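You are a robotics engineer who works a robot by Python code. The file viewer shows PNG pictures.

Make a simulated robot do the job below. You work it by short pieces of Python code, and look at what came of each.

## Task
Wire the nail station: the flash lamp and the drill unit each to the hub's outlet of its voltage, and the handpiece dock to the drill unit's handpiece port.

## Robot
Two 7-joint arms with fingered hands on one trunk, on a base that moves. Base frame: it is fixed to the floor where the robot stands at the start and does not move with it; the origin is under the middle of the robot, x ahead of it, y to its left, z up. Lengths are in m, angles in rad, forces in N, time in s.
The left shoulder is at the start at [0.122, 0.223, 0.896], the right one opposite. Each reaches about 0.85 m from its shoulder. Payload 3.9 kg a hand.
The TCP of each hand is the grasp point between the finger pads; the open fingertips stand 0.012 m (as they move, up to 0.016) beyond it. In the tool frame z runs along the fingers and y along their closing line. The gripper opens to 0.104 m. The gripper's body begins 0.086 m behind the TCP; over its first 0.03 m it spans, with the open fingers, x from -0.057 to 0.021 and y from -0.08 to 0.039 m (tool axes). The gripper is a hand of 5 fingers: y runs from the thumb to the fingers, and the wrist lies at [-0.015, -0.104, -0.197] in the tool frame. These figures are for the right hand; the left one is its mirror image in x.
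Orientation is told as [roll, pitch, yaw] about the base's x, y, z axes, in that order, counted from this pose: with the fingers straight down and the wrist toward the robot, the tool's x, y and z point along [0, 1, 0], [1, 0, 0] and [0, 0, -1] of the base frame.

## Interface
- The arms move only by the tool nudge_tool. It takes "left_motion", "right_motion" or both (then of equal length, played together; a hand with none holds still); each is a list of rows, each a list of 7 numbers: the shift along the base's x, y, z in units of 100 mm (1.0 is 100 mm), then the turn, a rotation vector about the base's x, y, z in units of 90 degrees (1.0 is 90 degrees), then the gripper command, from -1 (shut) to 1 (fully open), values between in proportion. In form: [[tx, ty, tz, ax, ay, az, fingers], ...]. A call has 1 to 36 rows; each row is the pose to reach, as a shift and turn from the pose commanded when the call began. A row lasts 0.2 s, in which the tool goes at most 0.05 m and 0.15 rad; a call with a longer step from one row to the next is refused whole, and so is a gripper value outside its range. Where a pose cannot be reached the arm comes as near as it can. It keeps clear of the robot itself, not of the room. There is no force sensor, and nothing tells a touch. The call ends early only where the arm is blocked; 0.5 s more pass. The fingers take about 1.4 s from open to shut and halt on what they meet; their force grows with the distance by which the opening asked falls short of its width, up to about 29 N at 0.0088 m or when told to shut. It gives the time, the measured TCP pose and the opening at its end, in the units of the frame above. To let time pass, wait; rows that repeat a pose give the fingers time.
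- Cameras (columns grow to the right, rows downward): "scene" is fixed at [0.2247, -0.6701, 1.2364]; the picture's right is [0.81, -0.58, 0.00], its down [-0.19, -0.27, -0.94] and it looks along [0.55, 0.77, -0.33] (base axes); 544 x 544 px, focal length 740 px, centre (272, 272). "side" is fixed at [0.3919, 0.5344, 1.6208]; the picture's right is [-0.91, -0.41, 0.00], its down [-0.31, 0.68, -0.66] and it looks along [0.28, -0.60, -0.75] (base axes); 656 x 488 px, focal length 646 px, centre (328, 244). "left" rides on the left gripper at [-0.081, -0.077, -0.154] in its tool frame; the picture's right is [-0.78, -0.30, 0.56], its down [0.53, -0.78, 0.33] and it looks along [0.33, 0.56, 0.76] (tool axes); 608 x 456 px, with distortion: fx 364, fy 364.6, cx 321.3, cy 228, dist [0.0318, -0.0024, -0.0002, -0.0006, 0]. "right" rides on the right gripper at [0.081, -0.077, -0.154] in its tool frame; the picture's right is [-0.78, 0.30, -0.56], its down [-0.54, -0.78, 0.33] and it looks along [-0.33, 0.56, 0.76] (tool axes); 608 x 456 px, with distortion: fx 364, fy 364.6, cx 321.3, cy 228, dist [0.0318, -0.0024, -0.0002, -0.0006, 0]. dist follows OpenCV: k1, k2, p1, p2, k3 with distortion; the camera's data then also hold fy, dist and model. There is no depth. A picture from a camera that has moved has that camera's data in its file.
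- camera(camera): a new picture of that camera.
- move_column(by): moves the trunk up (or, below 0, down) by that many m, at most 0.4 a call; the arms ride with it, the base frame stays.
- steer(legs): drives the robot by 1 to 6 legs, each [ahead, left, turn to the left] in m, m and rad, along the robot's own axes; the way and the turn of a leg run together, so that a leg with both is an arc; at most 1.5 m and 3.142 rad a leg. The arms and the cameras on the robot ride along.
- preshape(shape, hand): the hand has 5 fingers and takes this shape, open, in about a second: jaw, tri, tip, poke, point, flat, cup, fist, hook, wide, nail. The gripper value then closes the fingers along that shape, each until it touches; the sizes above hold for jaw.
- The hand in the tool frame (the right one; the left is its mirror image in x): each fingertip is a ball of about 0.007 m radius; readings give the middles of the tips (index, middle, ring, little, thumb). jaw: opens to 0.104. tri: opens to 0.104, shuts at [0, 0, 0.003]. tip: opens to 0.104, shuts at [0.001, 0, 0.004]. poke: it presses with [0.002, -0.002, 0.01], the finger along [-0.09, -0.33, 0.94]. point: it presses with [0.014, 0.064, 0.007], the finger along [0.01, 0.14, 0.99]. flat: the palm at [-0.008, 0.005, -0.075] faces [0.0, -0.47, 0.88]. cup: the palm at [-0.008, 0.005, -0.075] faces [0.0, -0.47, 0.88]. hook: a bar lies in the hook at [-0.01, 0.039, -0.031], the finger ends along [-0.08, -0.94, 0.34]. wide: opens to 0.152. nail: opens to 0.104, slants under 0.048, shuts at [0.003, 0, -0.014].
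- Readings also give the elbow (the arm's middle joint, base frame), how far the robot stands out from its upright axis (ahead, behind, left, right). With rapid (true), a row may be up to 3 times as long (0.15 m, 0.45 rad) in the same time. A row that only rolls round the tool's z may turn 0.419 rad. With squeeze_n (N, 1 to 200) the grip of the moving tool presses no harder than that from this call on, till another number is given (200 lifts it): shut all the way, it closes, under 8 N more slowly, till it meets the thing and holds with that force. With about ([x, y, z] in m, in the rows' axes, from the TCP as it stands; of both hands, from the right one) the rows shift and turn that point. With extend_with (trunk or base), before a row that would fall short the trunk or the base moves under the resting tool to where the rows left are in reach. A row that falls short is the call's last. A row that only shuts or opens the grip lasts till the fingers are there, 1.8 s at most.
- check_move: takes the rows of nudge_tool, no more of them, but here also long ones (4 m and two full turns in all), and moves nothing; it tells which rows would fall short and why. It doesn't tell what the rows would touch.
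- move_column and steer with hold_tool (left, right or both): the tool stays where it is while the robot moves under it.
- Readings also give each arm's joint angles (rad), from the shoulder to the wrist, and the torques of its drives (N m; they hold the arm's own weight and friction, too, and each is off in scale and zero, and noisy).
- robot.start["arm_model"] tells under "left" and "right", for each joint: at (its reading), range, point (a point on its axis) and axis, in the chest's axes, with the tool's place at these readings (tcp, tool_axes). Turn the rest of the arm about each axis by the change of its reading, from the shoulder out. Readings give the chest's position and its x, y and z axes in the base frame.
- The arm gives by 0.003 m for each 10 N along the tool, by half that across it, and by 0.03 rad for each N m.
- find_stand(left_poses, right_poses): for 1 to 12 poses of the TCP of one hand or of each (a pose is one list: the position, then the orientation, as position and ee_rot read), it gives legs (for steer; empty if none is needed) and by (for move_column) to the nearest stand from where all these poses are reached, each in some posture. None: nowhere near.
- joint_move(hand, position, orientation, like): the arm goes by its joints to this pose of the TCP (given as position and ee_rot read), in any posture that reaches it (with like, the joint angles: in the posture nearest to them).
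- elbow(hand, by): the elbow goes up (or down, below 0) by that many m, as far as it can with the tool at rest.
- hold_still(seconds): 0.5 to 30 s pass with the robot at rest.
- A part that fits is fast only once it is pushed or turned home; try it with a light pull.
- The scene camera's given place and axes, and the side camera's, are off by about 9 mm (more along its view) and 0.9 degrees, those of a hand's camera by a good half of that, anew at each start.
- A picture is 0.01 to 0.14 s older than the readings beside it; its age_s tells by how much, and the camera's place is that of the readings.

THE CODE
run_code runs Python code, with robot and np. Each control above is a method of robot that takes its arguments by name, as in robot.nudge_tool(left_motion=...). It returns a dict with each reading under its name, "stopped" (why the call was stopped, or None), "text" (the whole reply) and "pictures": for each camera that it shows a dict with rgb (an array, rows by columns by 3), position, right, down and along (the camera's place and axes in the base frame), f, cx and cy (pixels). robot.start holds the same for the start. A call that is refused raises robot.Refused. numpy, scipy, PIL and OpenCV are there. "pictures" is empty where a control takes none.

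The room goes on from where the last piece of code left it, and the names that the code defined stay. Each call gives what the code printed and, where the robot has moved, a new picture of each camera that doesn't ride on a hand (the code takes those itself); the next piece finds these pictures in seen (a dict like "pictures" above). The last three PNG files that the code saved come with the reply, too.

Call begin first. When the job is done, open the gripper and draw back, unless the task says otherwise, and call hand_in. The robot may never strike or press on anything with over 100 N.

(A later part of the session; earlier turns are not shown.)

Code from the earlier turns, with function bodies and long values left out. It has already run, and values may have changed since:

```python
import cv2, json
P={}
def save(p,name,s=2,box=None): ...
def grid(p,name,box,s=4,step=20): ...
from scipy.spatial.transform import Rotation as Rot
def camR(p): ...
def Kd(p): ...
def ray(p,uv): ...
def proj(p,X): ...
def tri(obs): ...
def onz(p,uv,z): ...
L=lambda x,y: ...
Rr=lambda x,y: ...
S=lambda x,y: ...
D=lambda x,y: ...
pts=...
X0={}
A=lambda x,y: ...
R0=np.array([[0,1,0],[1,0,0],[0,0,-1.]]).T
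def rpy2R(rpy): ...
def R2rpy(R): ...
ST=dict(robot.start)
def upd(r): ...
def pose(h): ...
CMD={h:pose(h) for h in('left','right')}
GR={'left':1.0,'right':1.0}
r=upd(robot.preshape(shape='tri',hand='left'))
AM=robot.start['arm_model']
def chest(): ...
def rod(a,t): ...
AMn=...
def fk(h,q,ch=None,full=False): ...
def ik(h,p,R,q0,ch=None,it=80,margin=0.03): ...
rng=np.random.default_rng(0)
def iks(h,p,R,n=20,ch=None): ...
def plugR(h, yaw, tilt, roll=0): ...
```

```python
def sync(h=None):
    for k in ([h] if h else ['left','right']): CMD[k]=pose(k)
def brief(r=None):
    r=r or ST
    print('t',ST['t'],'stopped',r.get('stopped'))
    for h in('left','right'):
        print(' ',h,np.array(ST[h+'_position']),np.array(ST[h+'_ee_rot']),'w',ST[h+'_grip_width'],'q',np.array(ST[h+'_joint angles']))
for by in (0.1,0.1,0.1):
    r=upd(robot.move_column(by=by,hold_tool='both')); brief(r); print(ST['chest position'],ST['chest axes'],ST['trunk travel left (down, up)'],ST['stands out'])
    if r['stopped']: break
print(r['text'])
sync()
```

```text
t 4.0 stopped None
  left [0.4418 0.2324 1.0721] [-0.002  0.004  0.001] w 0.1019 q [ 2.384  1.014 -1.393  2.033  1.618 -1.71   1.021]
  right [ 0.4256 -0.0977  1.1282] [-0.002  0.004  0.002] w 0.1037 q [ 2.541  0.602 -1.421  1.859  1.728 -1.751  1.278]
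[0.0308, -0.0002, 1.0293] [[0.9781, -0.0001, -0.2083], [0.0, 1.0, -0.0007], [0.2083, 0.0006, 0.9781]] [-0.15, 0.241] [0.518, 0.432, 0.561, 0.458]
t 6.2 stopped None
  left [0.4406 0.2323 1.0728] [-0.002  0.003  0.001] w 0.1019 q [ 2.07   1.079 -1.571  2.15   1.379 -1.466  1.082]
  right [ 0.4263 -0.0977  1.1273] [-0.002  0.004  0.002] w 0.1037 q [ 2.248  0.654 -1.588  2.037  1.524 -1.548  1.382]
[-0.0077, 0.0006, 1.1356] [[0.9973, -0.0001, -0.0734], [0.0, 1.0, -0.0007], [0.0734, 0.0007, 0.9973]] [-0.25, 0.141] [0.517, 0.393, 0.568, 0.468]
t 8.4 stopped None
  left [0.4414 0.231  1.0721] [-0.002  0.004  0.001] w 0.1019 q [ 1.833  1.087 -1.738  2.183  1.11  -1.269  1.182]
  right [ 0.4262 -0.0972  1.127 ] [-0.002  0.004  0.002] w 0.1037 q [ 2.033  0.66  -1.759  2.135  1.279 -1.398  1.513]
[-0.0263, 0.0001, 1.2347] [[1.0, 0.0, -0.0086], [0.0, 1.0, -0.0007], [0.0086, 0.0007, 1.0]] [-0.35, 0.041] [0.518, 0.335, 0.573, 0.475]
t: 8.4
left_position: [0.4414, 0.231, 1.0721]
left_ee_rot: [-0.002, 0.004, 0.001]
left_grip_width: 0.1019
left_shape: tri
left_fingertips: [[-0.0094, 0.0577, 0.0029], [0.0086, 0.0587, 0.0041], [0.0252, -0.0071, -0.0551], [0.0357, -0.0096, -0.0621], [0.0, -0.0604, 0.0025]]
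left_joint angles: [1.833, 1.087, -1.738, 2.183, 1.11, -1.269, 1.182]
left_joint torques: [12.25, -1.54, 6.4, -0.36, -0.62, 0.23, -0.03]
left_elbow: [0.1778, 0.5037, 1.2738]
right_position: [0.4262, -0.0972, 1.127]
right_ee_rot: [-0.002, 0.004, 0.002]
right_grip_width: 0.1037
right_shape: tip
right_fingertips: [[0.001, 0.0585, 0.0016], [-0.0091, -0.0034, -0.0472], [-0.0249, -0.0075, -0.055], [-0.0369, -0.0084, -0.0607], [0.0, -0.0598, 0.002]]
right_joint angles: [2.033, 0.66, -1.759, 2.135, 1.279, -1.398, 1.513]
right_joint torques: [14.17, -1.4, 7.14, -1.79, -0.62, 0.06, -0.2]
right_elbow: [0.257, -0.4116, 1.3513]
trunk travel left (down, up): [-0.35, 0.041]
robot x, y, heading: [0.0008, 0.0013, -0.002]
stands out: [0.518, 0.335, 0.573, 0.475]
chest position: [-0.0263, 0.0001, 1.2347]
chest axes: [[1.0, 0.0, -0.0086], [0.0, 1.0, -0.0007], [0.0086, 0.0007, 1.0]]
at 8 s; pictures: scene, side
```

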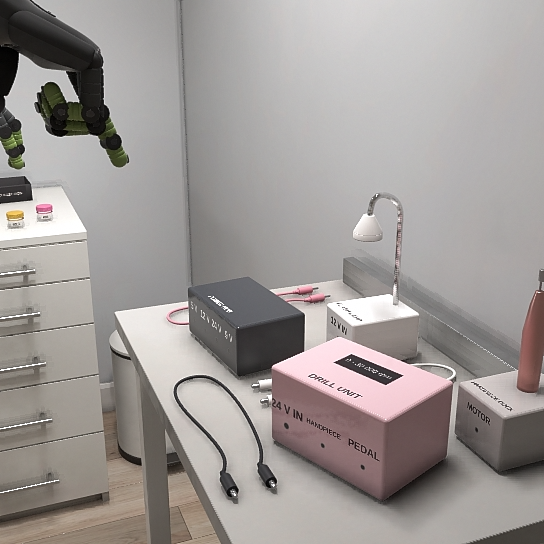

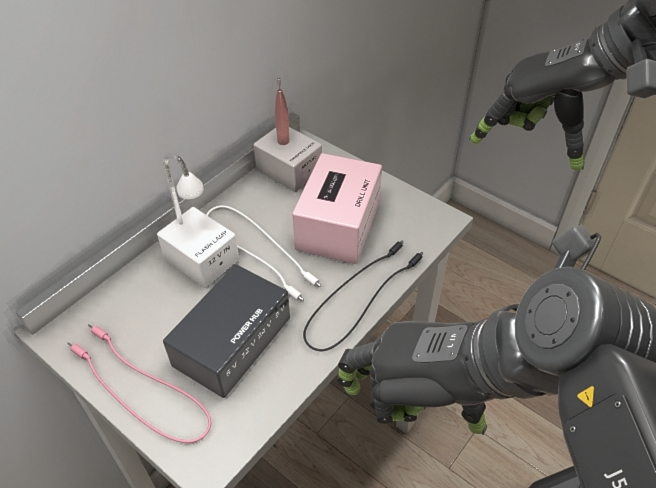

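```python
def mkrows(h,wps,ds=0.03,da=0.12):
    # wps: list of (p,R,grip); returns absolute poses list
    p0,Ra=CMD[h]; g0=GR[h]; out=[]
    for p,R,g in wps:
        p=p0 if p is None else np.array(p,float); R=Ra if R is None else R; g=g0 if g is None else g
        rv=Rot.from_matrix(R@Ra.T).as_rotvec()
        n=max(1,int(np.ceil(np.linalg.norm(p-p0)/ds-1e-9)),int(np.ceil(np.linalg.norm(rv)/da-1e-9)))
        for i in range(1,n+1):
            s=i/n; out.append((p0+(p-p0)*s,Rot.from_rotvec(rv*s).as_matrix()@Ra,g))
        p0,Ra,g0=p,R,g
    return out
def torows(h,ab):
    p0,Ra=CMD[h]
    return [[*map(float,(p-p0)*10),*map(float,Rot.from_matrix(R@Ra.T).as_rotvec()/(np.pi/2)),float(g)] for p,R,g in ab]
def path(h,wps,ds=0.03,da=0.12,verbose=True,**kw):
    ab=mkrows(h,wps,ds,da)
    for i in range(0,len(ab),36):
        ch=ab[i:i+36]
        r=upd(robot.nudge_tool(**{h+'_motion':torows(h,ch)},**kw))
        CMD[h]=(ch[-1][0],ch[-1][1]); GR[h]=ch[-1][2]
        pm,Rm=pose(h); ep=pm-CMD[h][0]; er=Rot.from_matrix(Rm@CMD[h][1].T).as_rotvec()
        if r['stopped'] or np.linalg.norm(ep)>0.01:
            print('!! stopped:',r['stopped'],'err',ep,er); print(r['text'].split('\nt:')[0][:600]); 
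            if r['stopped']: sync(h)
            return False
    if verbose: print(h,'at',pm,'err mm',np.round(ep*1000,1),'rot',np.round(er,3),'w',ST[h+'_grip_width'],'q',np.array(ST[h+'_joint angles']))
    return True
def go(h,p=None,R=None,g=None,**kw): return path(h,[(p,R,g)],**kw)
def chk(h,wps):
    ab=mkrows(h,wps,0.2,0.5)
    r=robot.check_move(**{h+'_motion':torows(h,ab)}); print(r['text'][:600]); return r
def cam(c):
    p=robot.camera(camera=c)['pictures'][c]
    if c in('left','right'): p['tcp']=pose(c); p['w']=ST[c+'_grip_width']; p['tips']=np.array(ST[c+'_fingertips'])
    p['name']=c; p['base']=np.array(ST['robot x, y, heading'])
    return p
# hand camera mount in the tool frame
MNT={}
for h in('left','right'):
    p=cam(h); t,R=p['tcp']; MNT[h]=(R.T@(p['position']-t),R.T@camR(p)); print(h,MNT[h])
def look(h,cpos,target,upv):
    # tool pose which puts the hand camera at cpos looking at target, picture-up near upv
    z=np.array(target,float)-cpos; z/=np.linalg.norm(z); x=np.cross(z,upv); x/=np.linalg.norm(x); y=np.cross(z,x)
    R=np.array([x,y,z]).T@MNT[h][1].T; return np.array(cpos)-R@MNT[h][0],R
p,R=pose('right')
R2=rpy2R([0,0.9,0.3])
chk('right',[((0.36,-0.12,1.08),R2,None)])
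```

```text
left (array([-0.0812, -0.0784, -0.1534]), array([[-0.7756,  0.5352,  0.3347],
       [-0.2966, -0.777 ,  0.5553],
       [ 0.5572,  0.3314,  0.7614]]))
right (array([ 0.0812, -0.0788, -0.1539]), array([[-0.7776, -0.5331, -0.3334],
       [ 0.2945, -0.7773,  0.5559],
       [-0.5555,  0.3341,  0.7614]]))
every row is in reach
right fingertips at the last pose, as now bent (base frame): [[0.391, -0.11, 1.036], [0.394, -0.12, 1.115], [0.402, -0.134, 1.123], [0.41, -0.143, 1.127], [0.321, -0.133, 1.128]]
at 8 s; pictures: scene, side
```

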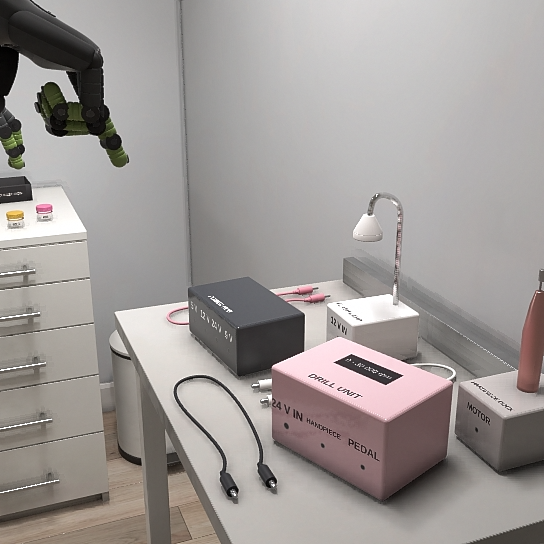

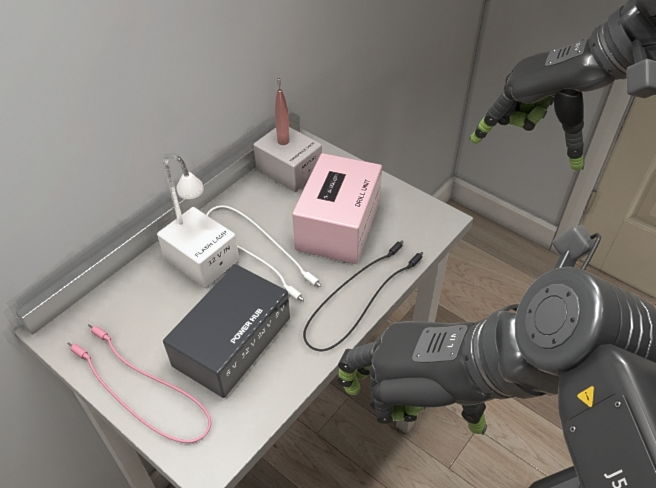

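```python
go('right',(0.36,-0.12,1.08),rpy2R([0,0.7,0.0]))
a=cam('right'); b=cam('left')
save(np.hstack([b['rgb'],a['rgb']]),'a.png',1.4); PB=a
```

```text
right at [ 0.3601 -0.1203  1.083 ] err mm [ 0.1 -0.3  3. ] rot [ 0.003 -0.006 -0.002] w 0.1037 q [ 1.881  0.665 -1.747  1.876  1.848 -1.529  1.182]
at 11 s; pictures: scene, side, a.png
```

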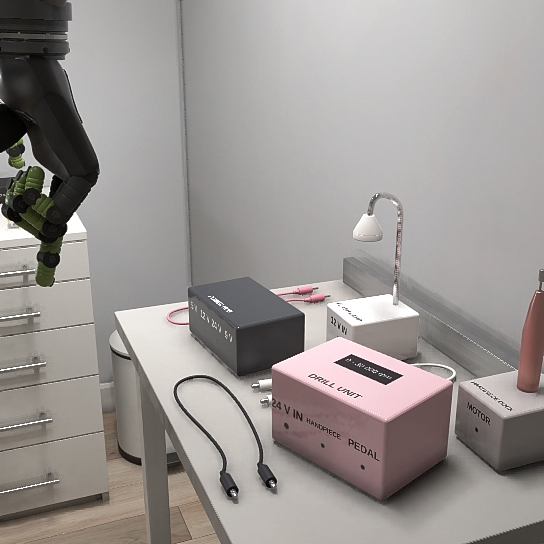

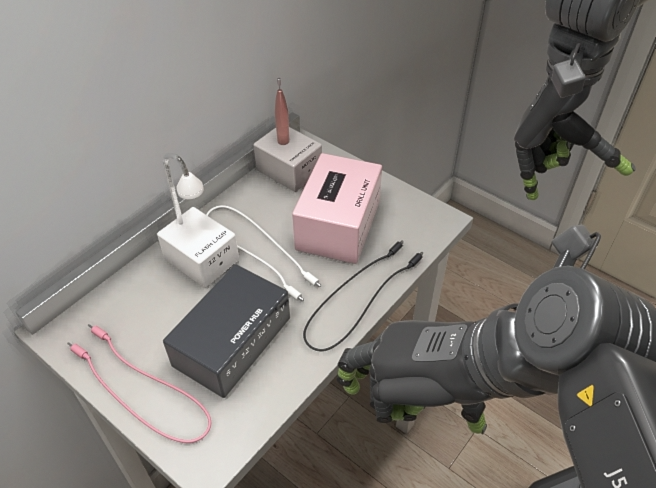

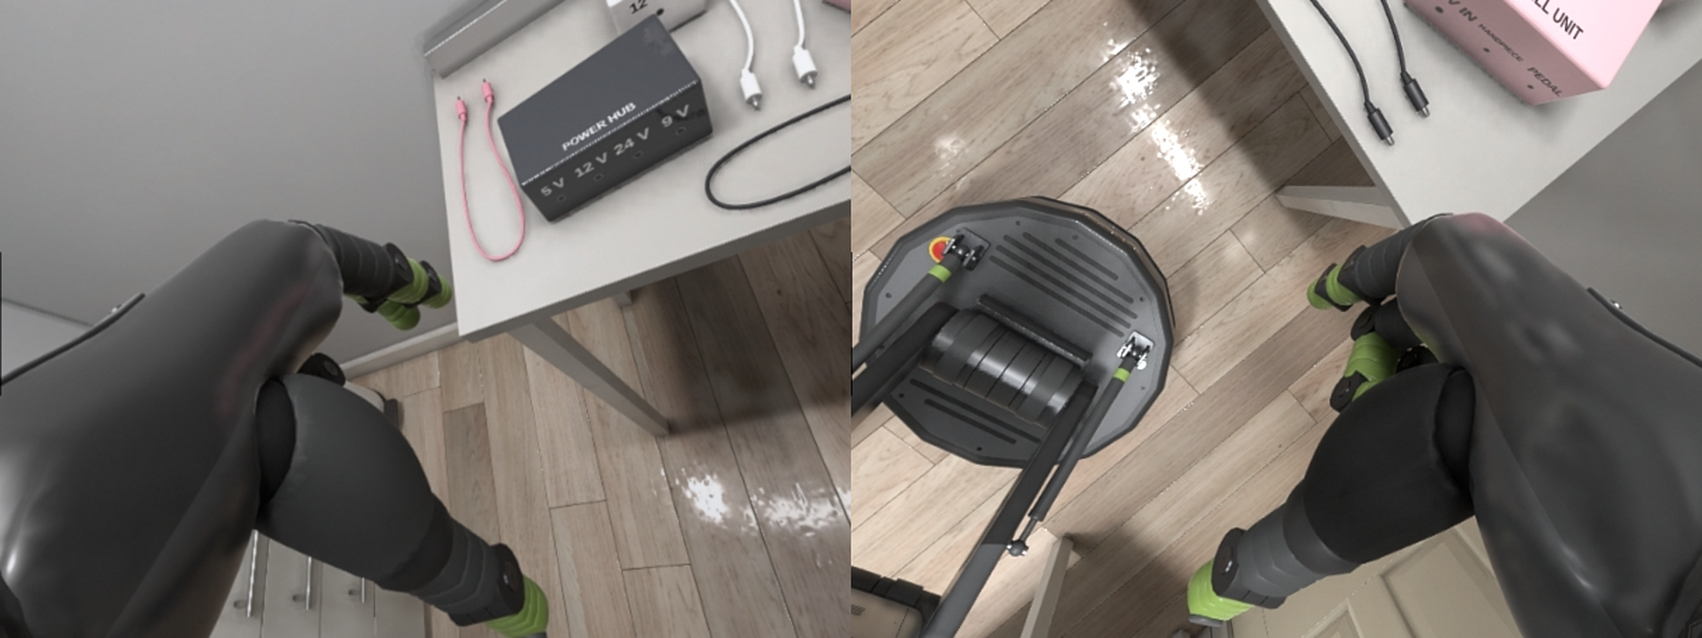

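```python
f=lambda x,y:(x/1.4-608,y/1.4)
for z in(0.1,0.15,0.2,0.25,0.3):
    print(z,[np.round(onz(PB,f(*uv),z)[:2],3).tolist() for uv in[(1172,310),(1100,213),(1030,200),(920,222),(1100,450),(1020,465),(868,280)]])
print('leg R',onz(PB,f(1282,195),0))
print('leg L',onz(b,(665/1.4,432/1.4),0), 'back leg', onz(b,(628/1.4,305/1.4),0))
print('other leg',onz(PB,f(1068,540),0))
print('drawer',onz(P['scene'],(105,500),0),'bin',onz(P['scene'],(135,465),0))
print('wall right',onz(P['side'],(453,198),0),onz(P['side'],(553,262),0))
```

```text
0.1 [[0.177, -0.182], [0.269, 0.05], [0.214, 0.167], [0.064, 0.297], [-0.187, -0.232], [-0.298, -0.107], [-0.084, 0.314]]
0.15 [[0.187, -0.176], [0.275, 0.046], [0.222, 0.158], [0.079, 0.283], [-0.161, -0.223], [-0.267, -0.104], [-0.063, 0.299]]
0.2 [[0.196, -0.17], [0.28, 0.042], [0.23, 0.149], [0.093, 0.268], [-0.136, -0.215], [-0.237, -0.101], [-0.042, 0.283]]
0.25 [[0.206, -0.164], [0.286, 0.038], [0.238, 0.14], [0.108, 0.253], [-0.11, -0.206], [-0.207, -0.098], [-0.021, 0.268]]
0.3 [[0.216, -0.157], [0.292, 0.034], [0.246, 0.131], [0.122, 0.239], [-0.085, -0.198], [-0.177, -0.095], [0.0, 0.253]]
leg R [ 0.5401 -0.2527  0.    ]
leg L [0.6607 0.2931 0.    ] back leg [0.9755 0.2121 0.    ]
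other leg [-0.4872 -0.315   0.    ]
drawer [0.8368 0.9444 0.    ] bin [0.9739 1.0454 0.    ]
wall right [ 0.6724 -1.1608  0.    ] [ 0.2855 -1.0085  0.    ]
at 11 s; pictures: none, as the robot has not moved
```

```python
go('right',(0.40,-0.18,1.12),rpy2R([0,0,0.0]))
def drive(x,y,th,**kw):
    bx,by,bt=ST['robot x, y, heading']
    d=np.array([x-bx,y-by]); c,s=np.cos(bt),np.sin(bt)
    legs=[]
    loc=[c*d[0]+s*d[1],-s*d[0]+c*d[1]]
    if np.linalg.norm(d)>0.003: legs.append([float(loc[0]),float(loc[1]),0.0])
    if abs(th-bt)>0.005: legs.append([0.0,0.0,float(th-bt)])
    r=upd(robot.steer(legs=legs,**kw)); sync(); print('base',ST['robot x, y, heading'],'stopped',r['stopped'],'stands',ST['stands out']); return r
r=drive(0.21,-0.06,-0.25); brief(r); print(ST['chest position'])
```

```text
right at [ 0.3991 -0.1821  1.1229] err mm [-0.9 -2.1  2.9] rot [ 0.004 -0.007 -0.001] w 0.1037 q [ 2.042  0.979 -1.758  2.304  1.258 -1.386  1.365]
base [0.2064, -0.0629, -0.246] stopped None stands [0.517, 0.335, 0.572, 0.55]
t 15.2 stopped None
  left [0.6916 0.0559 1.0718] [-0.002  0.001 -0.244] w 0.1019 q [ 1.836  1.089 -1.737  2.183  1.114 -1.272  1.182]
  right [ 0.5507 -0.3336  1.1238] [ 0.005 -0.002 -0.244] w 0.1037 q [ 2.042  0.979 -1.758  2.304  1.26  -1.388  1.365]
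[0.1826, -0.0546, 1.2346]
at 15 s; pictures: scene, side
```

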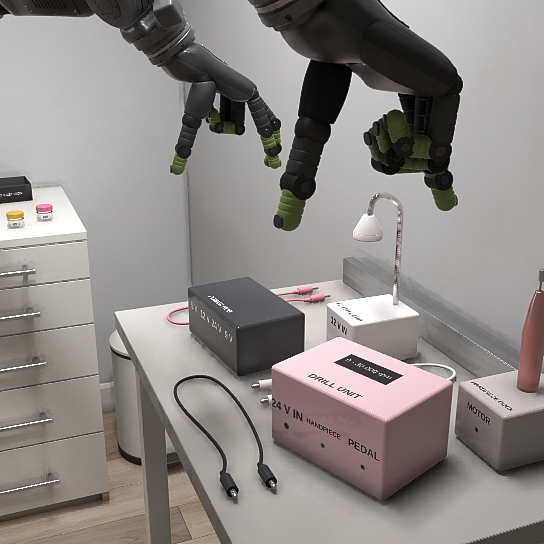

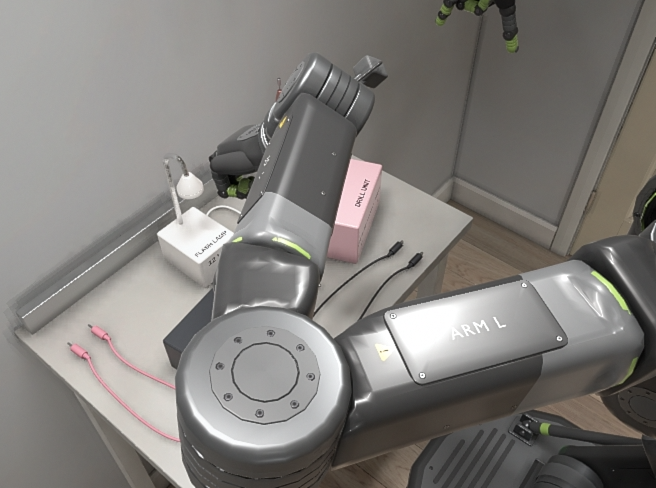

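```python
V={}
V['l0']=cam('left'); V['r0']=cam('right')
go('left',(0.60,0.20,1.10),rpy2R([0,0,-0.25]))
R=rpy2R([0,0.45,-0.25])
go('right',(0.66,-0.33,1.05),R)
V['r1']=cam('right'); V['l1']=cam('left')
save(np.hstack([V['l0']['rgb'],V['r0']['rgb']]),'a.png',1.4)
save(V['r1'],'b.png',2);save(V['l1'],'c.png',2)
```

```text
left at [0.5987 0.2024 1.1016] err mm [-1.3  2.4  1.6] rot [-0.002  0.     0.006] w 0.1019 q [ 1.925  1.723 -1.599  2.45   1.346 -1.33   0.754]
right at [ 0.6595 -0.33    1.0499] err mm [-0.5  0.  -0.1] rot [-0.003 -0.003  0.002] w 0.1037 q [ 1.808  0.59  -1.794  1.511  1.607 -1.367  0.918]
at 19 s; pictures: scene, side, a.png, b.png, c.png
```

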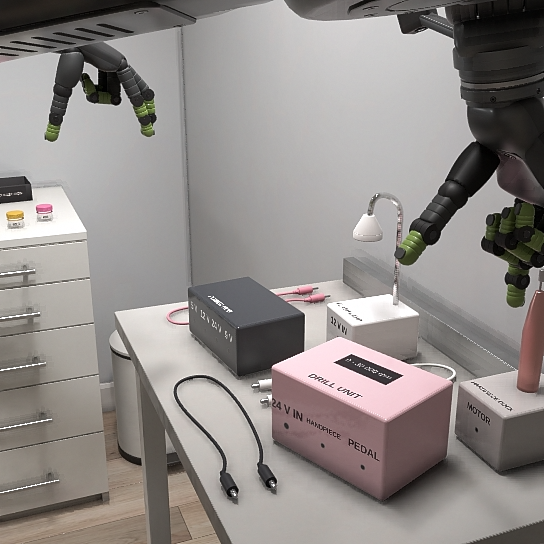

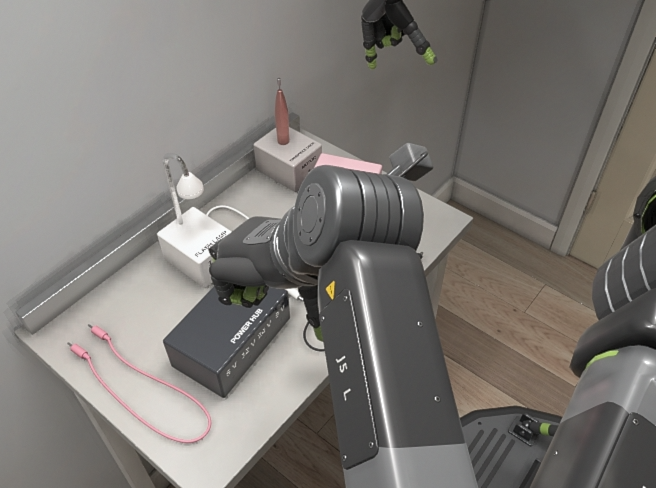

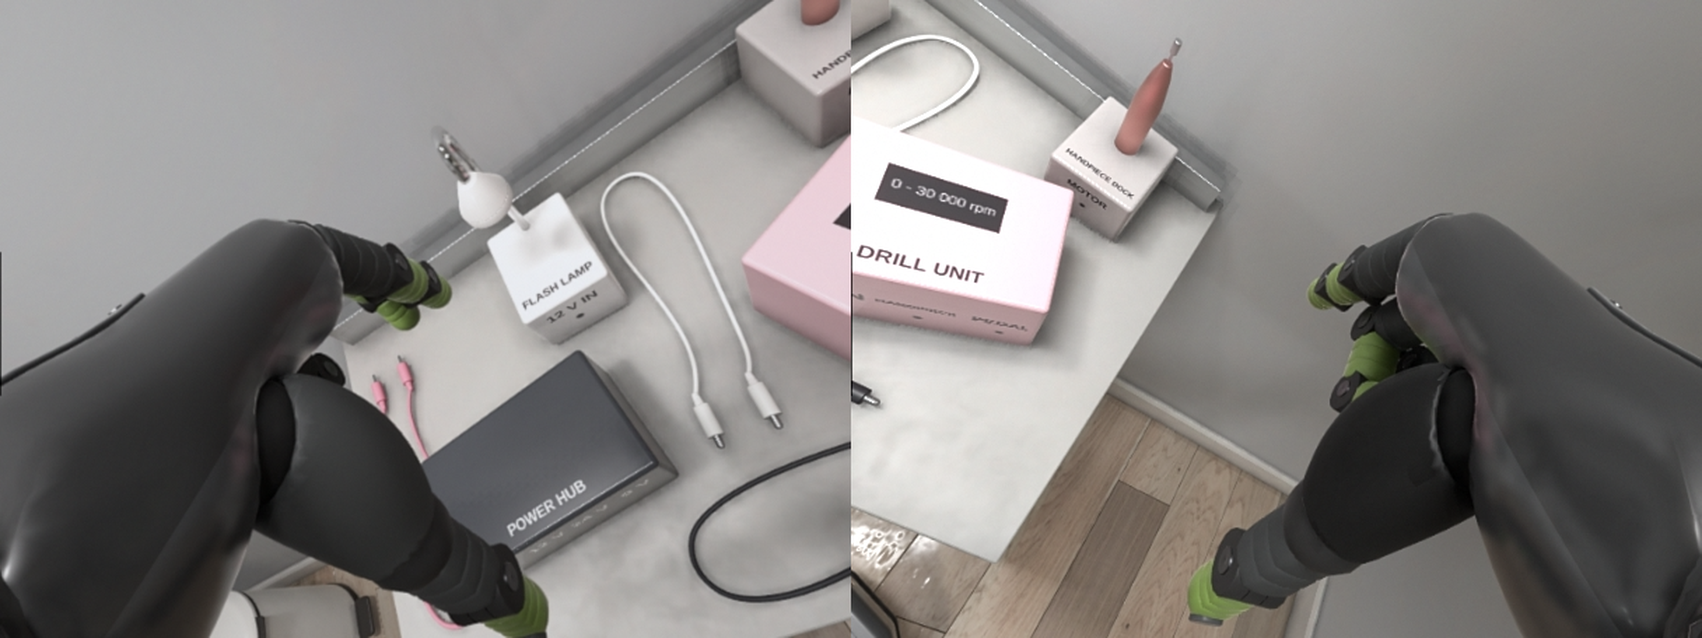

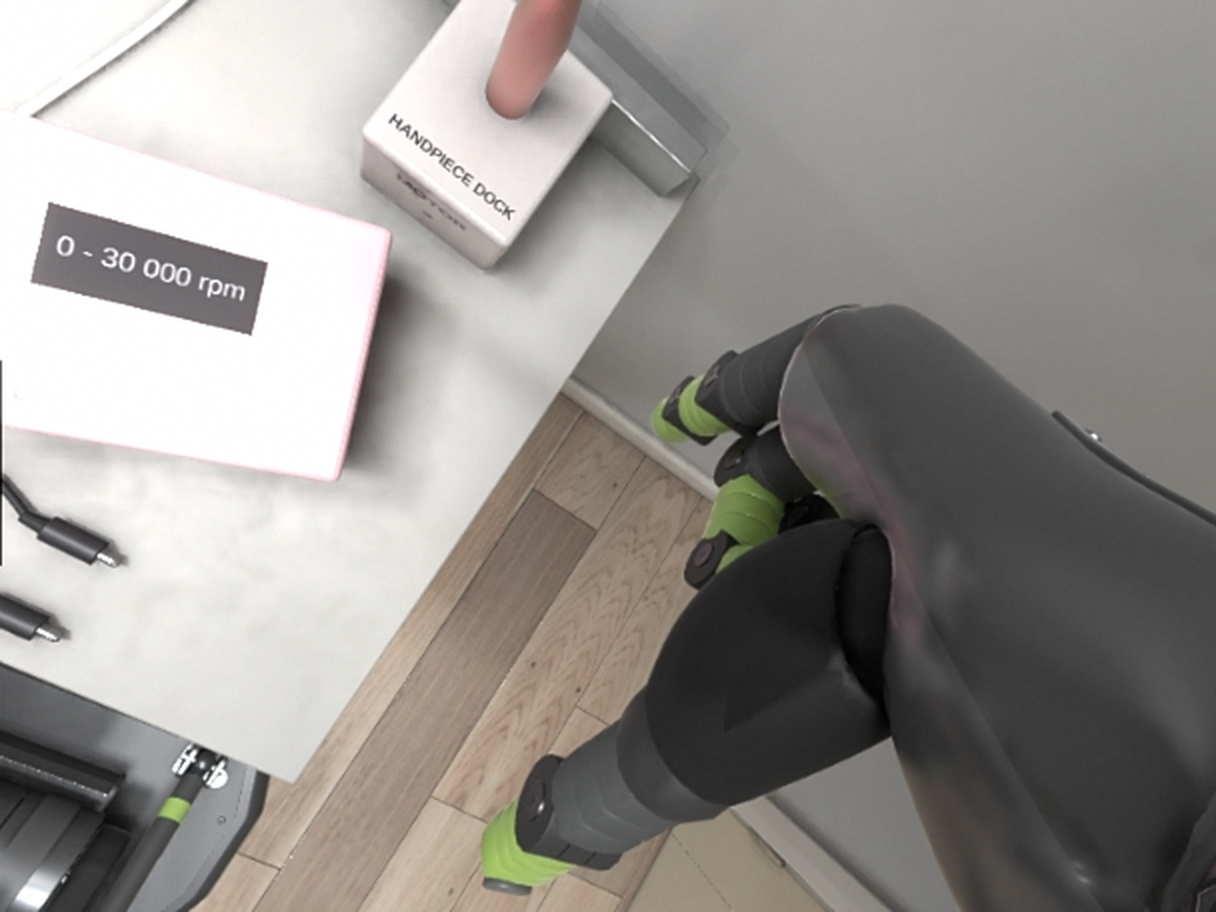

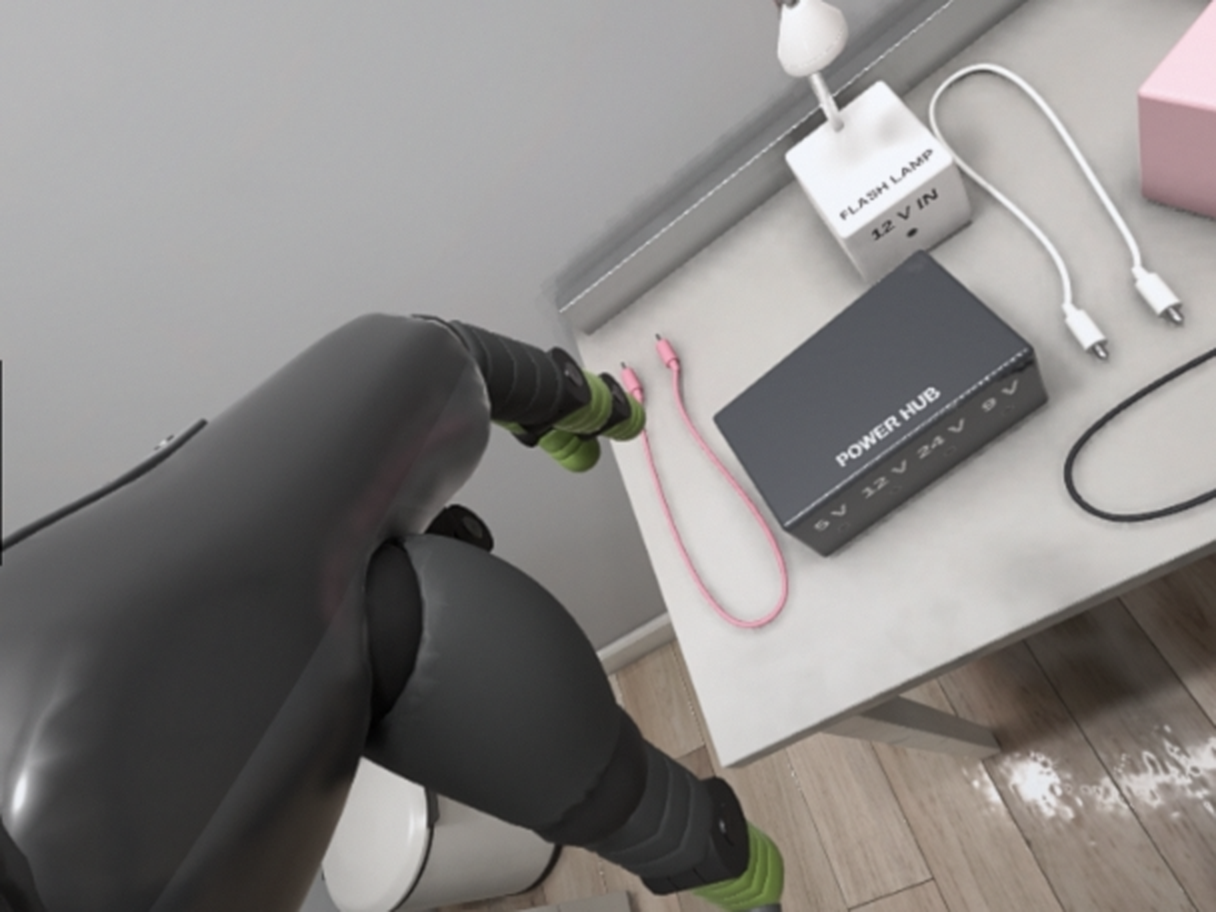

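```python
ZT=0.798
def dirv(deg): return np.array([np.cos(np.radians(deg)),np.sin(np.radians(deg)),0.])
UP=np.array([0,0,1.])
# boxes: front-face centre (x,y), yaw deg of inward normal, width, depth, top z
BOX={'hub':dict(c=[0.692,0.115],yaw=-8.3,w=0.164,d=0.098,top=0.870),
     'drill':dict(c=[0.640,-0.181],yaw=7.3,w=0.155,d=0.109,top=0.889),
     'lamp':dict(c=[0.820,0.002],yaw=-14,w=0.08,d=0.098,top=0.866),
     'dock':dict(c=[0.787,-0.254],yaw=-14,w=0.08,d=0.085,top=0.866)}
def bframe(n):
    b=BOX[n]; a=dirv(b['yaw']); return np.array([*b['c'],ZT]),np.array([a,np.cross(UP,a),UP]).T
def b2w(n,l): o,R=bframe(n); return o+np.array(l,float)@R.T
def w2b(n,X): o,R=bframe(n); return (np.array(X)-o)@R
def sdbox(Q,lo,hi):
    c=(np.array(lo)+hi)/2; e=(np.array(hi)-lo)/2; q=np.abs(Q-c)-e
    return np.linalg.norm(np.maximum(q,0),axis=-1)+np.minimum(q.max(-1),0)
def sdcap(Q,a,b,r):
    a=np.array(a);b=np.array(b); t=np.clip((Q-a)@(b-a)/((b-a)@(b-a)),0,1); return np.linalg.norm(Q-a-t[:,None]*(b-a),axis=1)-r
TA=dirv(-14.5); TL=np.cross(UP,TA); TO=np.array([0.487,-0.290,0])
def envd(Q):
    d={}
    for n,b in BOX.items(): d[n]=sdbox(w2b(n,Q),[0,-b['w']/2,0],[b['d'],b['w']/2,b['top']-ZT])
    T=np.stack([(Q-TO)@TA,(Q-TO)@TL,Q[:,2]],1)
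    d['table']=sdbox(T,[0,0,0.70],[0.41,0.645,ZT]); d['rail']=sdbox(T,[0.385,0,ZT],[0.42,0.645,ZT+0.05]); d['wall']=0.42-T[:,0]
    d['lamparm']=np.minimum.reduce([sdcap(Q,b2w('lamp',[0.085,0,0.06]),b2w('lamp',[0.085,0,0.21]),0.006),sdcap(Q,b2w('lamp',[0.075,0,0.22]),b2w('lamp',[0.045,0,0.22]),0.008),sdcap(Q,b2w('lamp',[0.038,0,0.168]),b2w('lamp',[0.042,0,0.19]),0.022)])
    d['hp']=sdcap(Q,b2w('dock',[0.06,0,0.06]),b2w('dock',[0.06,0,0.195]),0.012)
    return d
def seg(a,b,r,n=5): return [(*(np.array(a)+(np.array(b)-np.array(a))*t),r) for t in np.linspace(0,1,n)]
def handS_coarse(h):
    s=seg((-0.015,-0.04,-0.11),(-0.015,-0.104,-0.197),0.048,4)+[(0.088,-0.085,-0.165,0.03)]
    for x in(-0.04,-0.017,0.006):
        for y in(-0.05,-0.025,0,0.025,0.055):
            for z in(-0.005,-0.04,-0.075,-0.11): s.append((x,y,z,0.02))
    s=np.array(s)
    if h=='left': s[:,0]*=-1
    return s
def clear(h,p,R,q=None,S=None):
    s=handS_coarse(h) if S is None else S
    Q=p+s[:,:3]@R.T; r=s[:,3]
    if q is not None:
        _,_,pts,_=fk(h,q,None,True); e=np.array(seg(pts[3],pts[5],0.06,6)); Q=np.vstack([Q,e[:,:3]]); r=np.r_[r,e[:,3]]
    d={k:float((v-r).min()) for k,v in envd(Q).items()}
    k=min(d,key=d.get); return d[k],k
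def look2(h,cpos,target,roll,pix=None):
    if pix is None: pix=(190,170) if h=='right' else (450,170)
    cpos=np.array(cpos,float); z=np.array(target,float)-cpos; z/=np.linalg.norm(z)
    v=np.array([(pix[0]-321.3)/364,(pix[1]-228)/364,1]); v/=np.linalg.norm(v); vt=MNT[h][1]@v
    Rb=rpy2R([0,0,ST['robot x, y, heading'][2]])
    ax=np.cross(Rb@vt,z); Ra=rod(ax/np.linalg.norm(ax),np.arctan2(np.linalg.norm(ax),(Rb@vt)@z))@Rb
    R=rod(z,np.radians(roll))@Ra
    return cpos-R@MNT[h][0],R
def trackq(h,wps,q=None,S=None):
    q=np.array(ST[h+'_joint angles']) if q is None else q; worst=(9,''); ee=0; mg=9
    for p,R,g in mkrows(h,wps,0.02,0.1):
        q,e=ik(h,p,R,q); ee=max(ee,e); c=clear(h,p,R,q,S)
        if c[0]<worst[0]: worst=c
    m=AMn[h]['rng']; return q,ee,worst,np.minimum(q-m[:,0],m[:,1]-q).min()
def bestlook(h,cpos,target,pix=None,rolls=range(-90,91,15),show=False,minc=0.025):
    res=[]
    for roll in rolls:
        p,R=look2(h,cpos,target,roll,pix); c=clear(h,p,R)
        if c[0]<minc: 
            if show: print(roll,'coll',c)
            continue
        q,e,w,mg=trackq(h,[(p,R,None)])
        if show: print(roll,p,round(e,4),w,round(mg,2))
        if e<1e-3 and w[0]>minc*0.8: res.append((min(mg,0.4)-abs(roll)*0.002,roll,p,R,w))
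    res.sort(key=lambda x:-x[0]); return res
def golook(h,cpos,target,name=None,**kw):
    res=bestlook(h,cpos,target,**kw)
    if not res: print('no look pose',name); return None
    _,roll,p,R,w=res[0]; print(name,'roll',roll,'clear',w)
    go(h,p,R); im=cam(h)
    if name: V[name]=im
    return im
go('left',(0.55,0.30,1.10),rpy2R([0,0,-0.25]))
a=golook('right',(0.45,-0.25,1.02),(0.65,-0.17,0.84),'r2')
b=golook('right',(0.58,-0.38,1.05),(0.76,-0.23,0.84),'r3')
c=golook('right',(0.50,-0.06,1.06),(0.72,0.07,0.84),'r4')
for i,im in enumerate([a,b,c]):
    if im: save(im,'abc'[i]+'.png',2)
```

```text
left at [0.5487 0.3006 1.1024] err mm [-1.3  0.6  2.4] rot [-0.004  0.    -0.006] w 0.1019 q [ 2.016  2.115 -1.548  2.398  1.536 -1.382  0.279]
r2 roll -45 clear (0.028049523387937324, 'drill')
right at [ 0.6083 -0.2802  0.918 ] err mm [-1.2 -0.2 -1.2] rot [ 0.003 -0.003 -0.   ] w 0.1037 q [ 1.354  0.942 -1.881  2.128  0.183 -0.635  1.004]
r3 roll 45 clear (0.02021909175780057, 'drill')
right at [ 0.6248 -0.3269  0.8713] err mm [ 0.1 -0.2 -0.7] rot [-0.005 -0.001 -0.   ] w 0.1037 q [ 1.258  0.997 -1.862  1.74   1.192 -0.246  1.546]
no look pose r4
at 27 s; pictures: scene, side, a.png, b.png
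```

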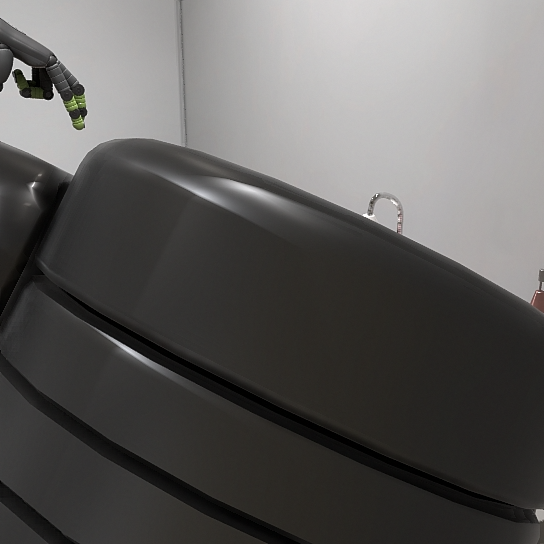

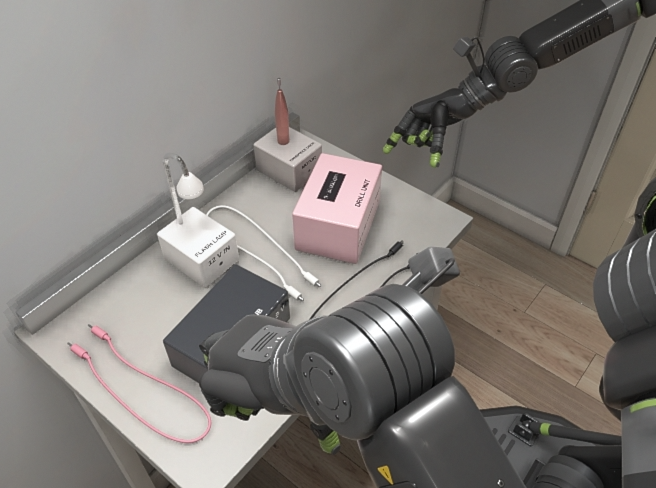

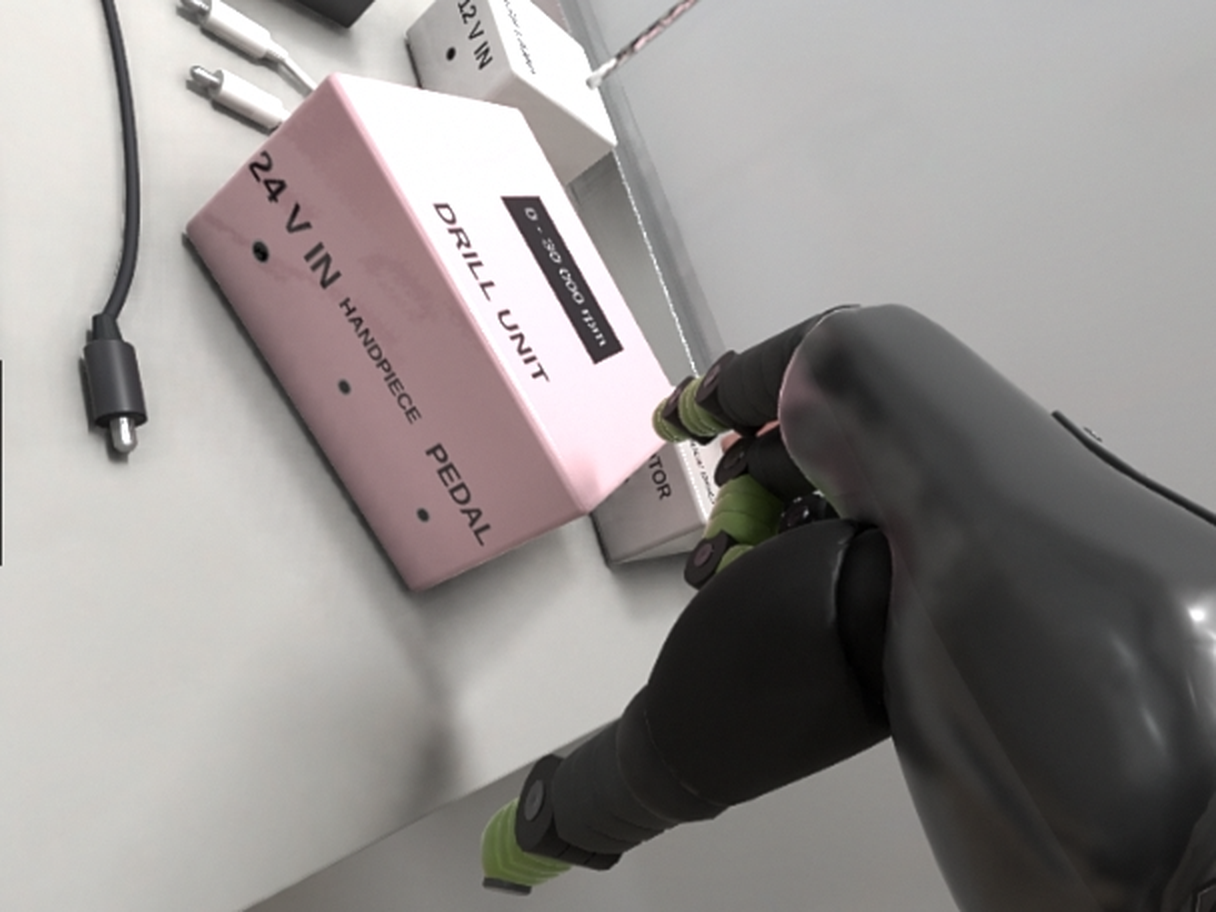

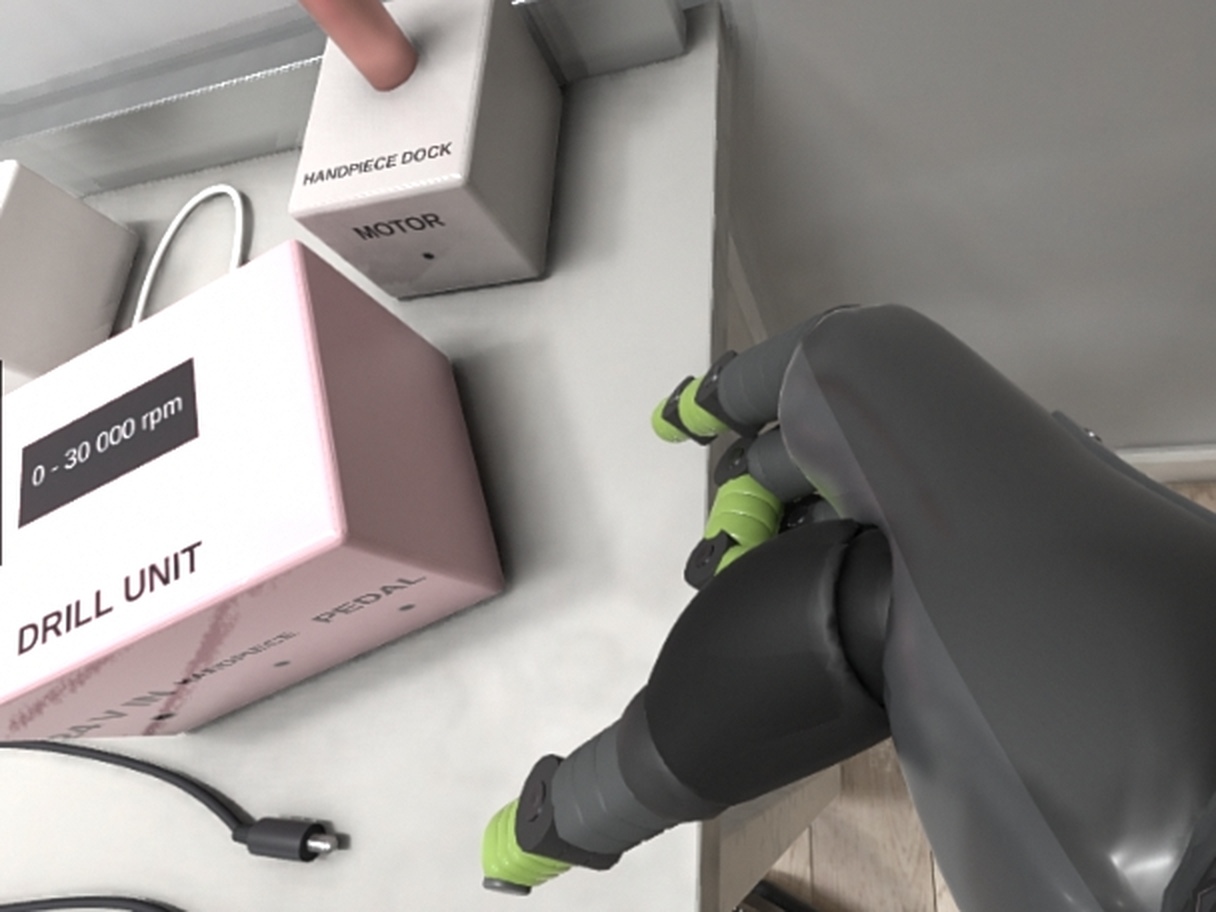

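```python
p,R=pose('right'); go('right',p+[-0.03,0,0.12],R)
a=golook('right',(0.50,-0.04,1.07),(0.72,0.07,0.84),'r4')
b=golook('right',(0.66,-0.10,1.13),(0.80,0.02,0.84),'r5')
go('right',(0.50,-0.30,1.08),rpy2R([0,0,-0.25]))
c=golook('left',(0.50,0.16,1.02),(0.69,0.11,0.83),'l2')
d=golook('left',(0.52,-0.02,1.08),(0.68,-0.14,0.84),'l3')
e=golook('left',(0.72,0.10,1.14),(0.80,-0.02,0.83),'l4')
def tile(ims,name,s=1.4,nc=2):
    ims=[(i['rgb'] if isinstance(i,dict) else np.array(i)) for i in ims if i is not None]
    H=max(i.shape[0] for i in ims); W=max(i.shape[1] for i in ims); nr=(len(ims)+nc-1)//nc
    T=np.zeros((H*nr,W*nc,3),np.uint8)
    for k,i in enumerate(ims): T[k//nc*H:k//nc*H+i.shape[0],k%nc*W:k%nc*W+i.shape[1]]=i[...,:3]
    save(T,name,s)
tile([a,b],'a.png'); tile([c,d,e],'b.png')
```

```text
right at [ 0.5951 -0.3273  0.99  ] err mm [ 0.3 -0.4 -1.3] rot [ 0.     0.001 -0.002] w 0.1037 q [ 1.489  1.197 -1.801  2.037  1.318 -0.496  1.55 ]
r4 roll -30 clear (0.029444488371894176, 'drill')
right at [ 0.6372 -0.0654  0.939 ] err mm [-0.4  1.6 -1.3] rot [ 0.003 -0.006 -0.003] w 0.1037 q [ 1.464  0.284 -1.897  1.941  0.37  -0.983  1.497]
r5 roll -15 clear (0.027649113889836072, 'drill')
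right at [ 0.735  -0.1238  0.9506] err mm [ 1.4 -1.4 -4.5] rot [-0.004 -0.003  0.003] w 0.1037 q [ 1.627  0.255 -1.909  1.415  1.382 -0.672  0.929]
right at [ 0.5012 -0.3005  1.079 ] err mm [ 1.2 -0.5 -1. ] rot [-0.001 -0.004  0.001] w 0.1037 q [ 2.157  0.909 -1.962  2.512  1.176 -1.353  1.66 ]
l2 roll 45 clear (0.051576661788422365, 'hub')
left at [0.6689 0.1902 0.941 ] err mm [0.3 0.  4.3] rot [-0.004 -0.001 -0.004] w 0.1019 q [ 1.77   1.543 -2.264  2.327  0.284 -0.738  0.604]
l3 roll 45 clear (0.054042147649811315, 'hub')
left at [ 0.67   -0.0289  0.9671] err mm [-1.4  0.4  2.3] rot [ 0.008 -0.004  0.   ] w 0.1019 q [ 1.682  0.888 -1.986  2.197  0.635 -0.89   0.845]
l4 roll 0 clear (0.039282835395886104, 'lamparm')
left at [0.7744 0.1221 0.961 ] err mm [-1.2  0.9  1.9] rot [ 0.002  0.001 -0.001] w 0.1019 q [ 1.672  1.075 -1.918  1.562  1.696 -0.824  0.36 ]
at 44 s; pictures: scene, side, a.png, b.png
```

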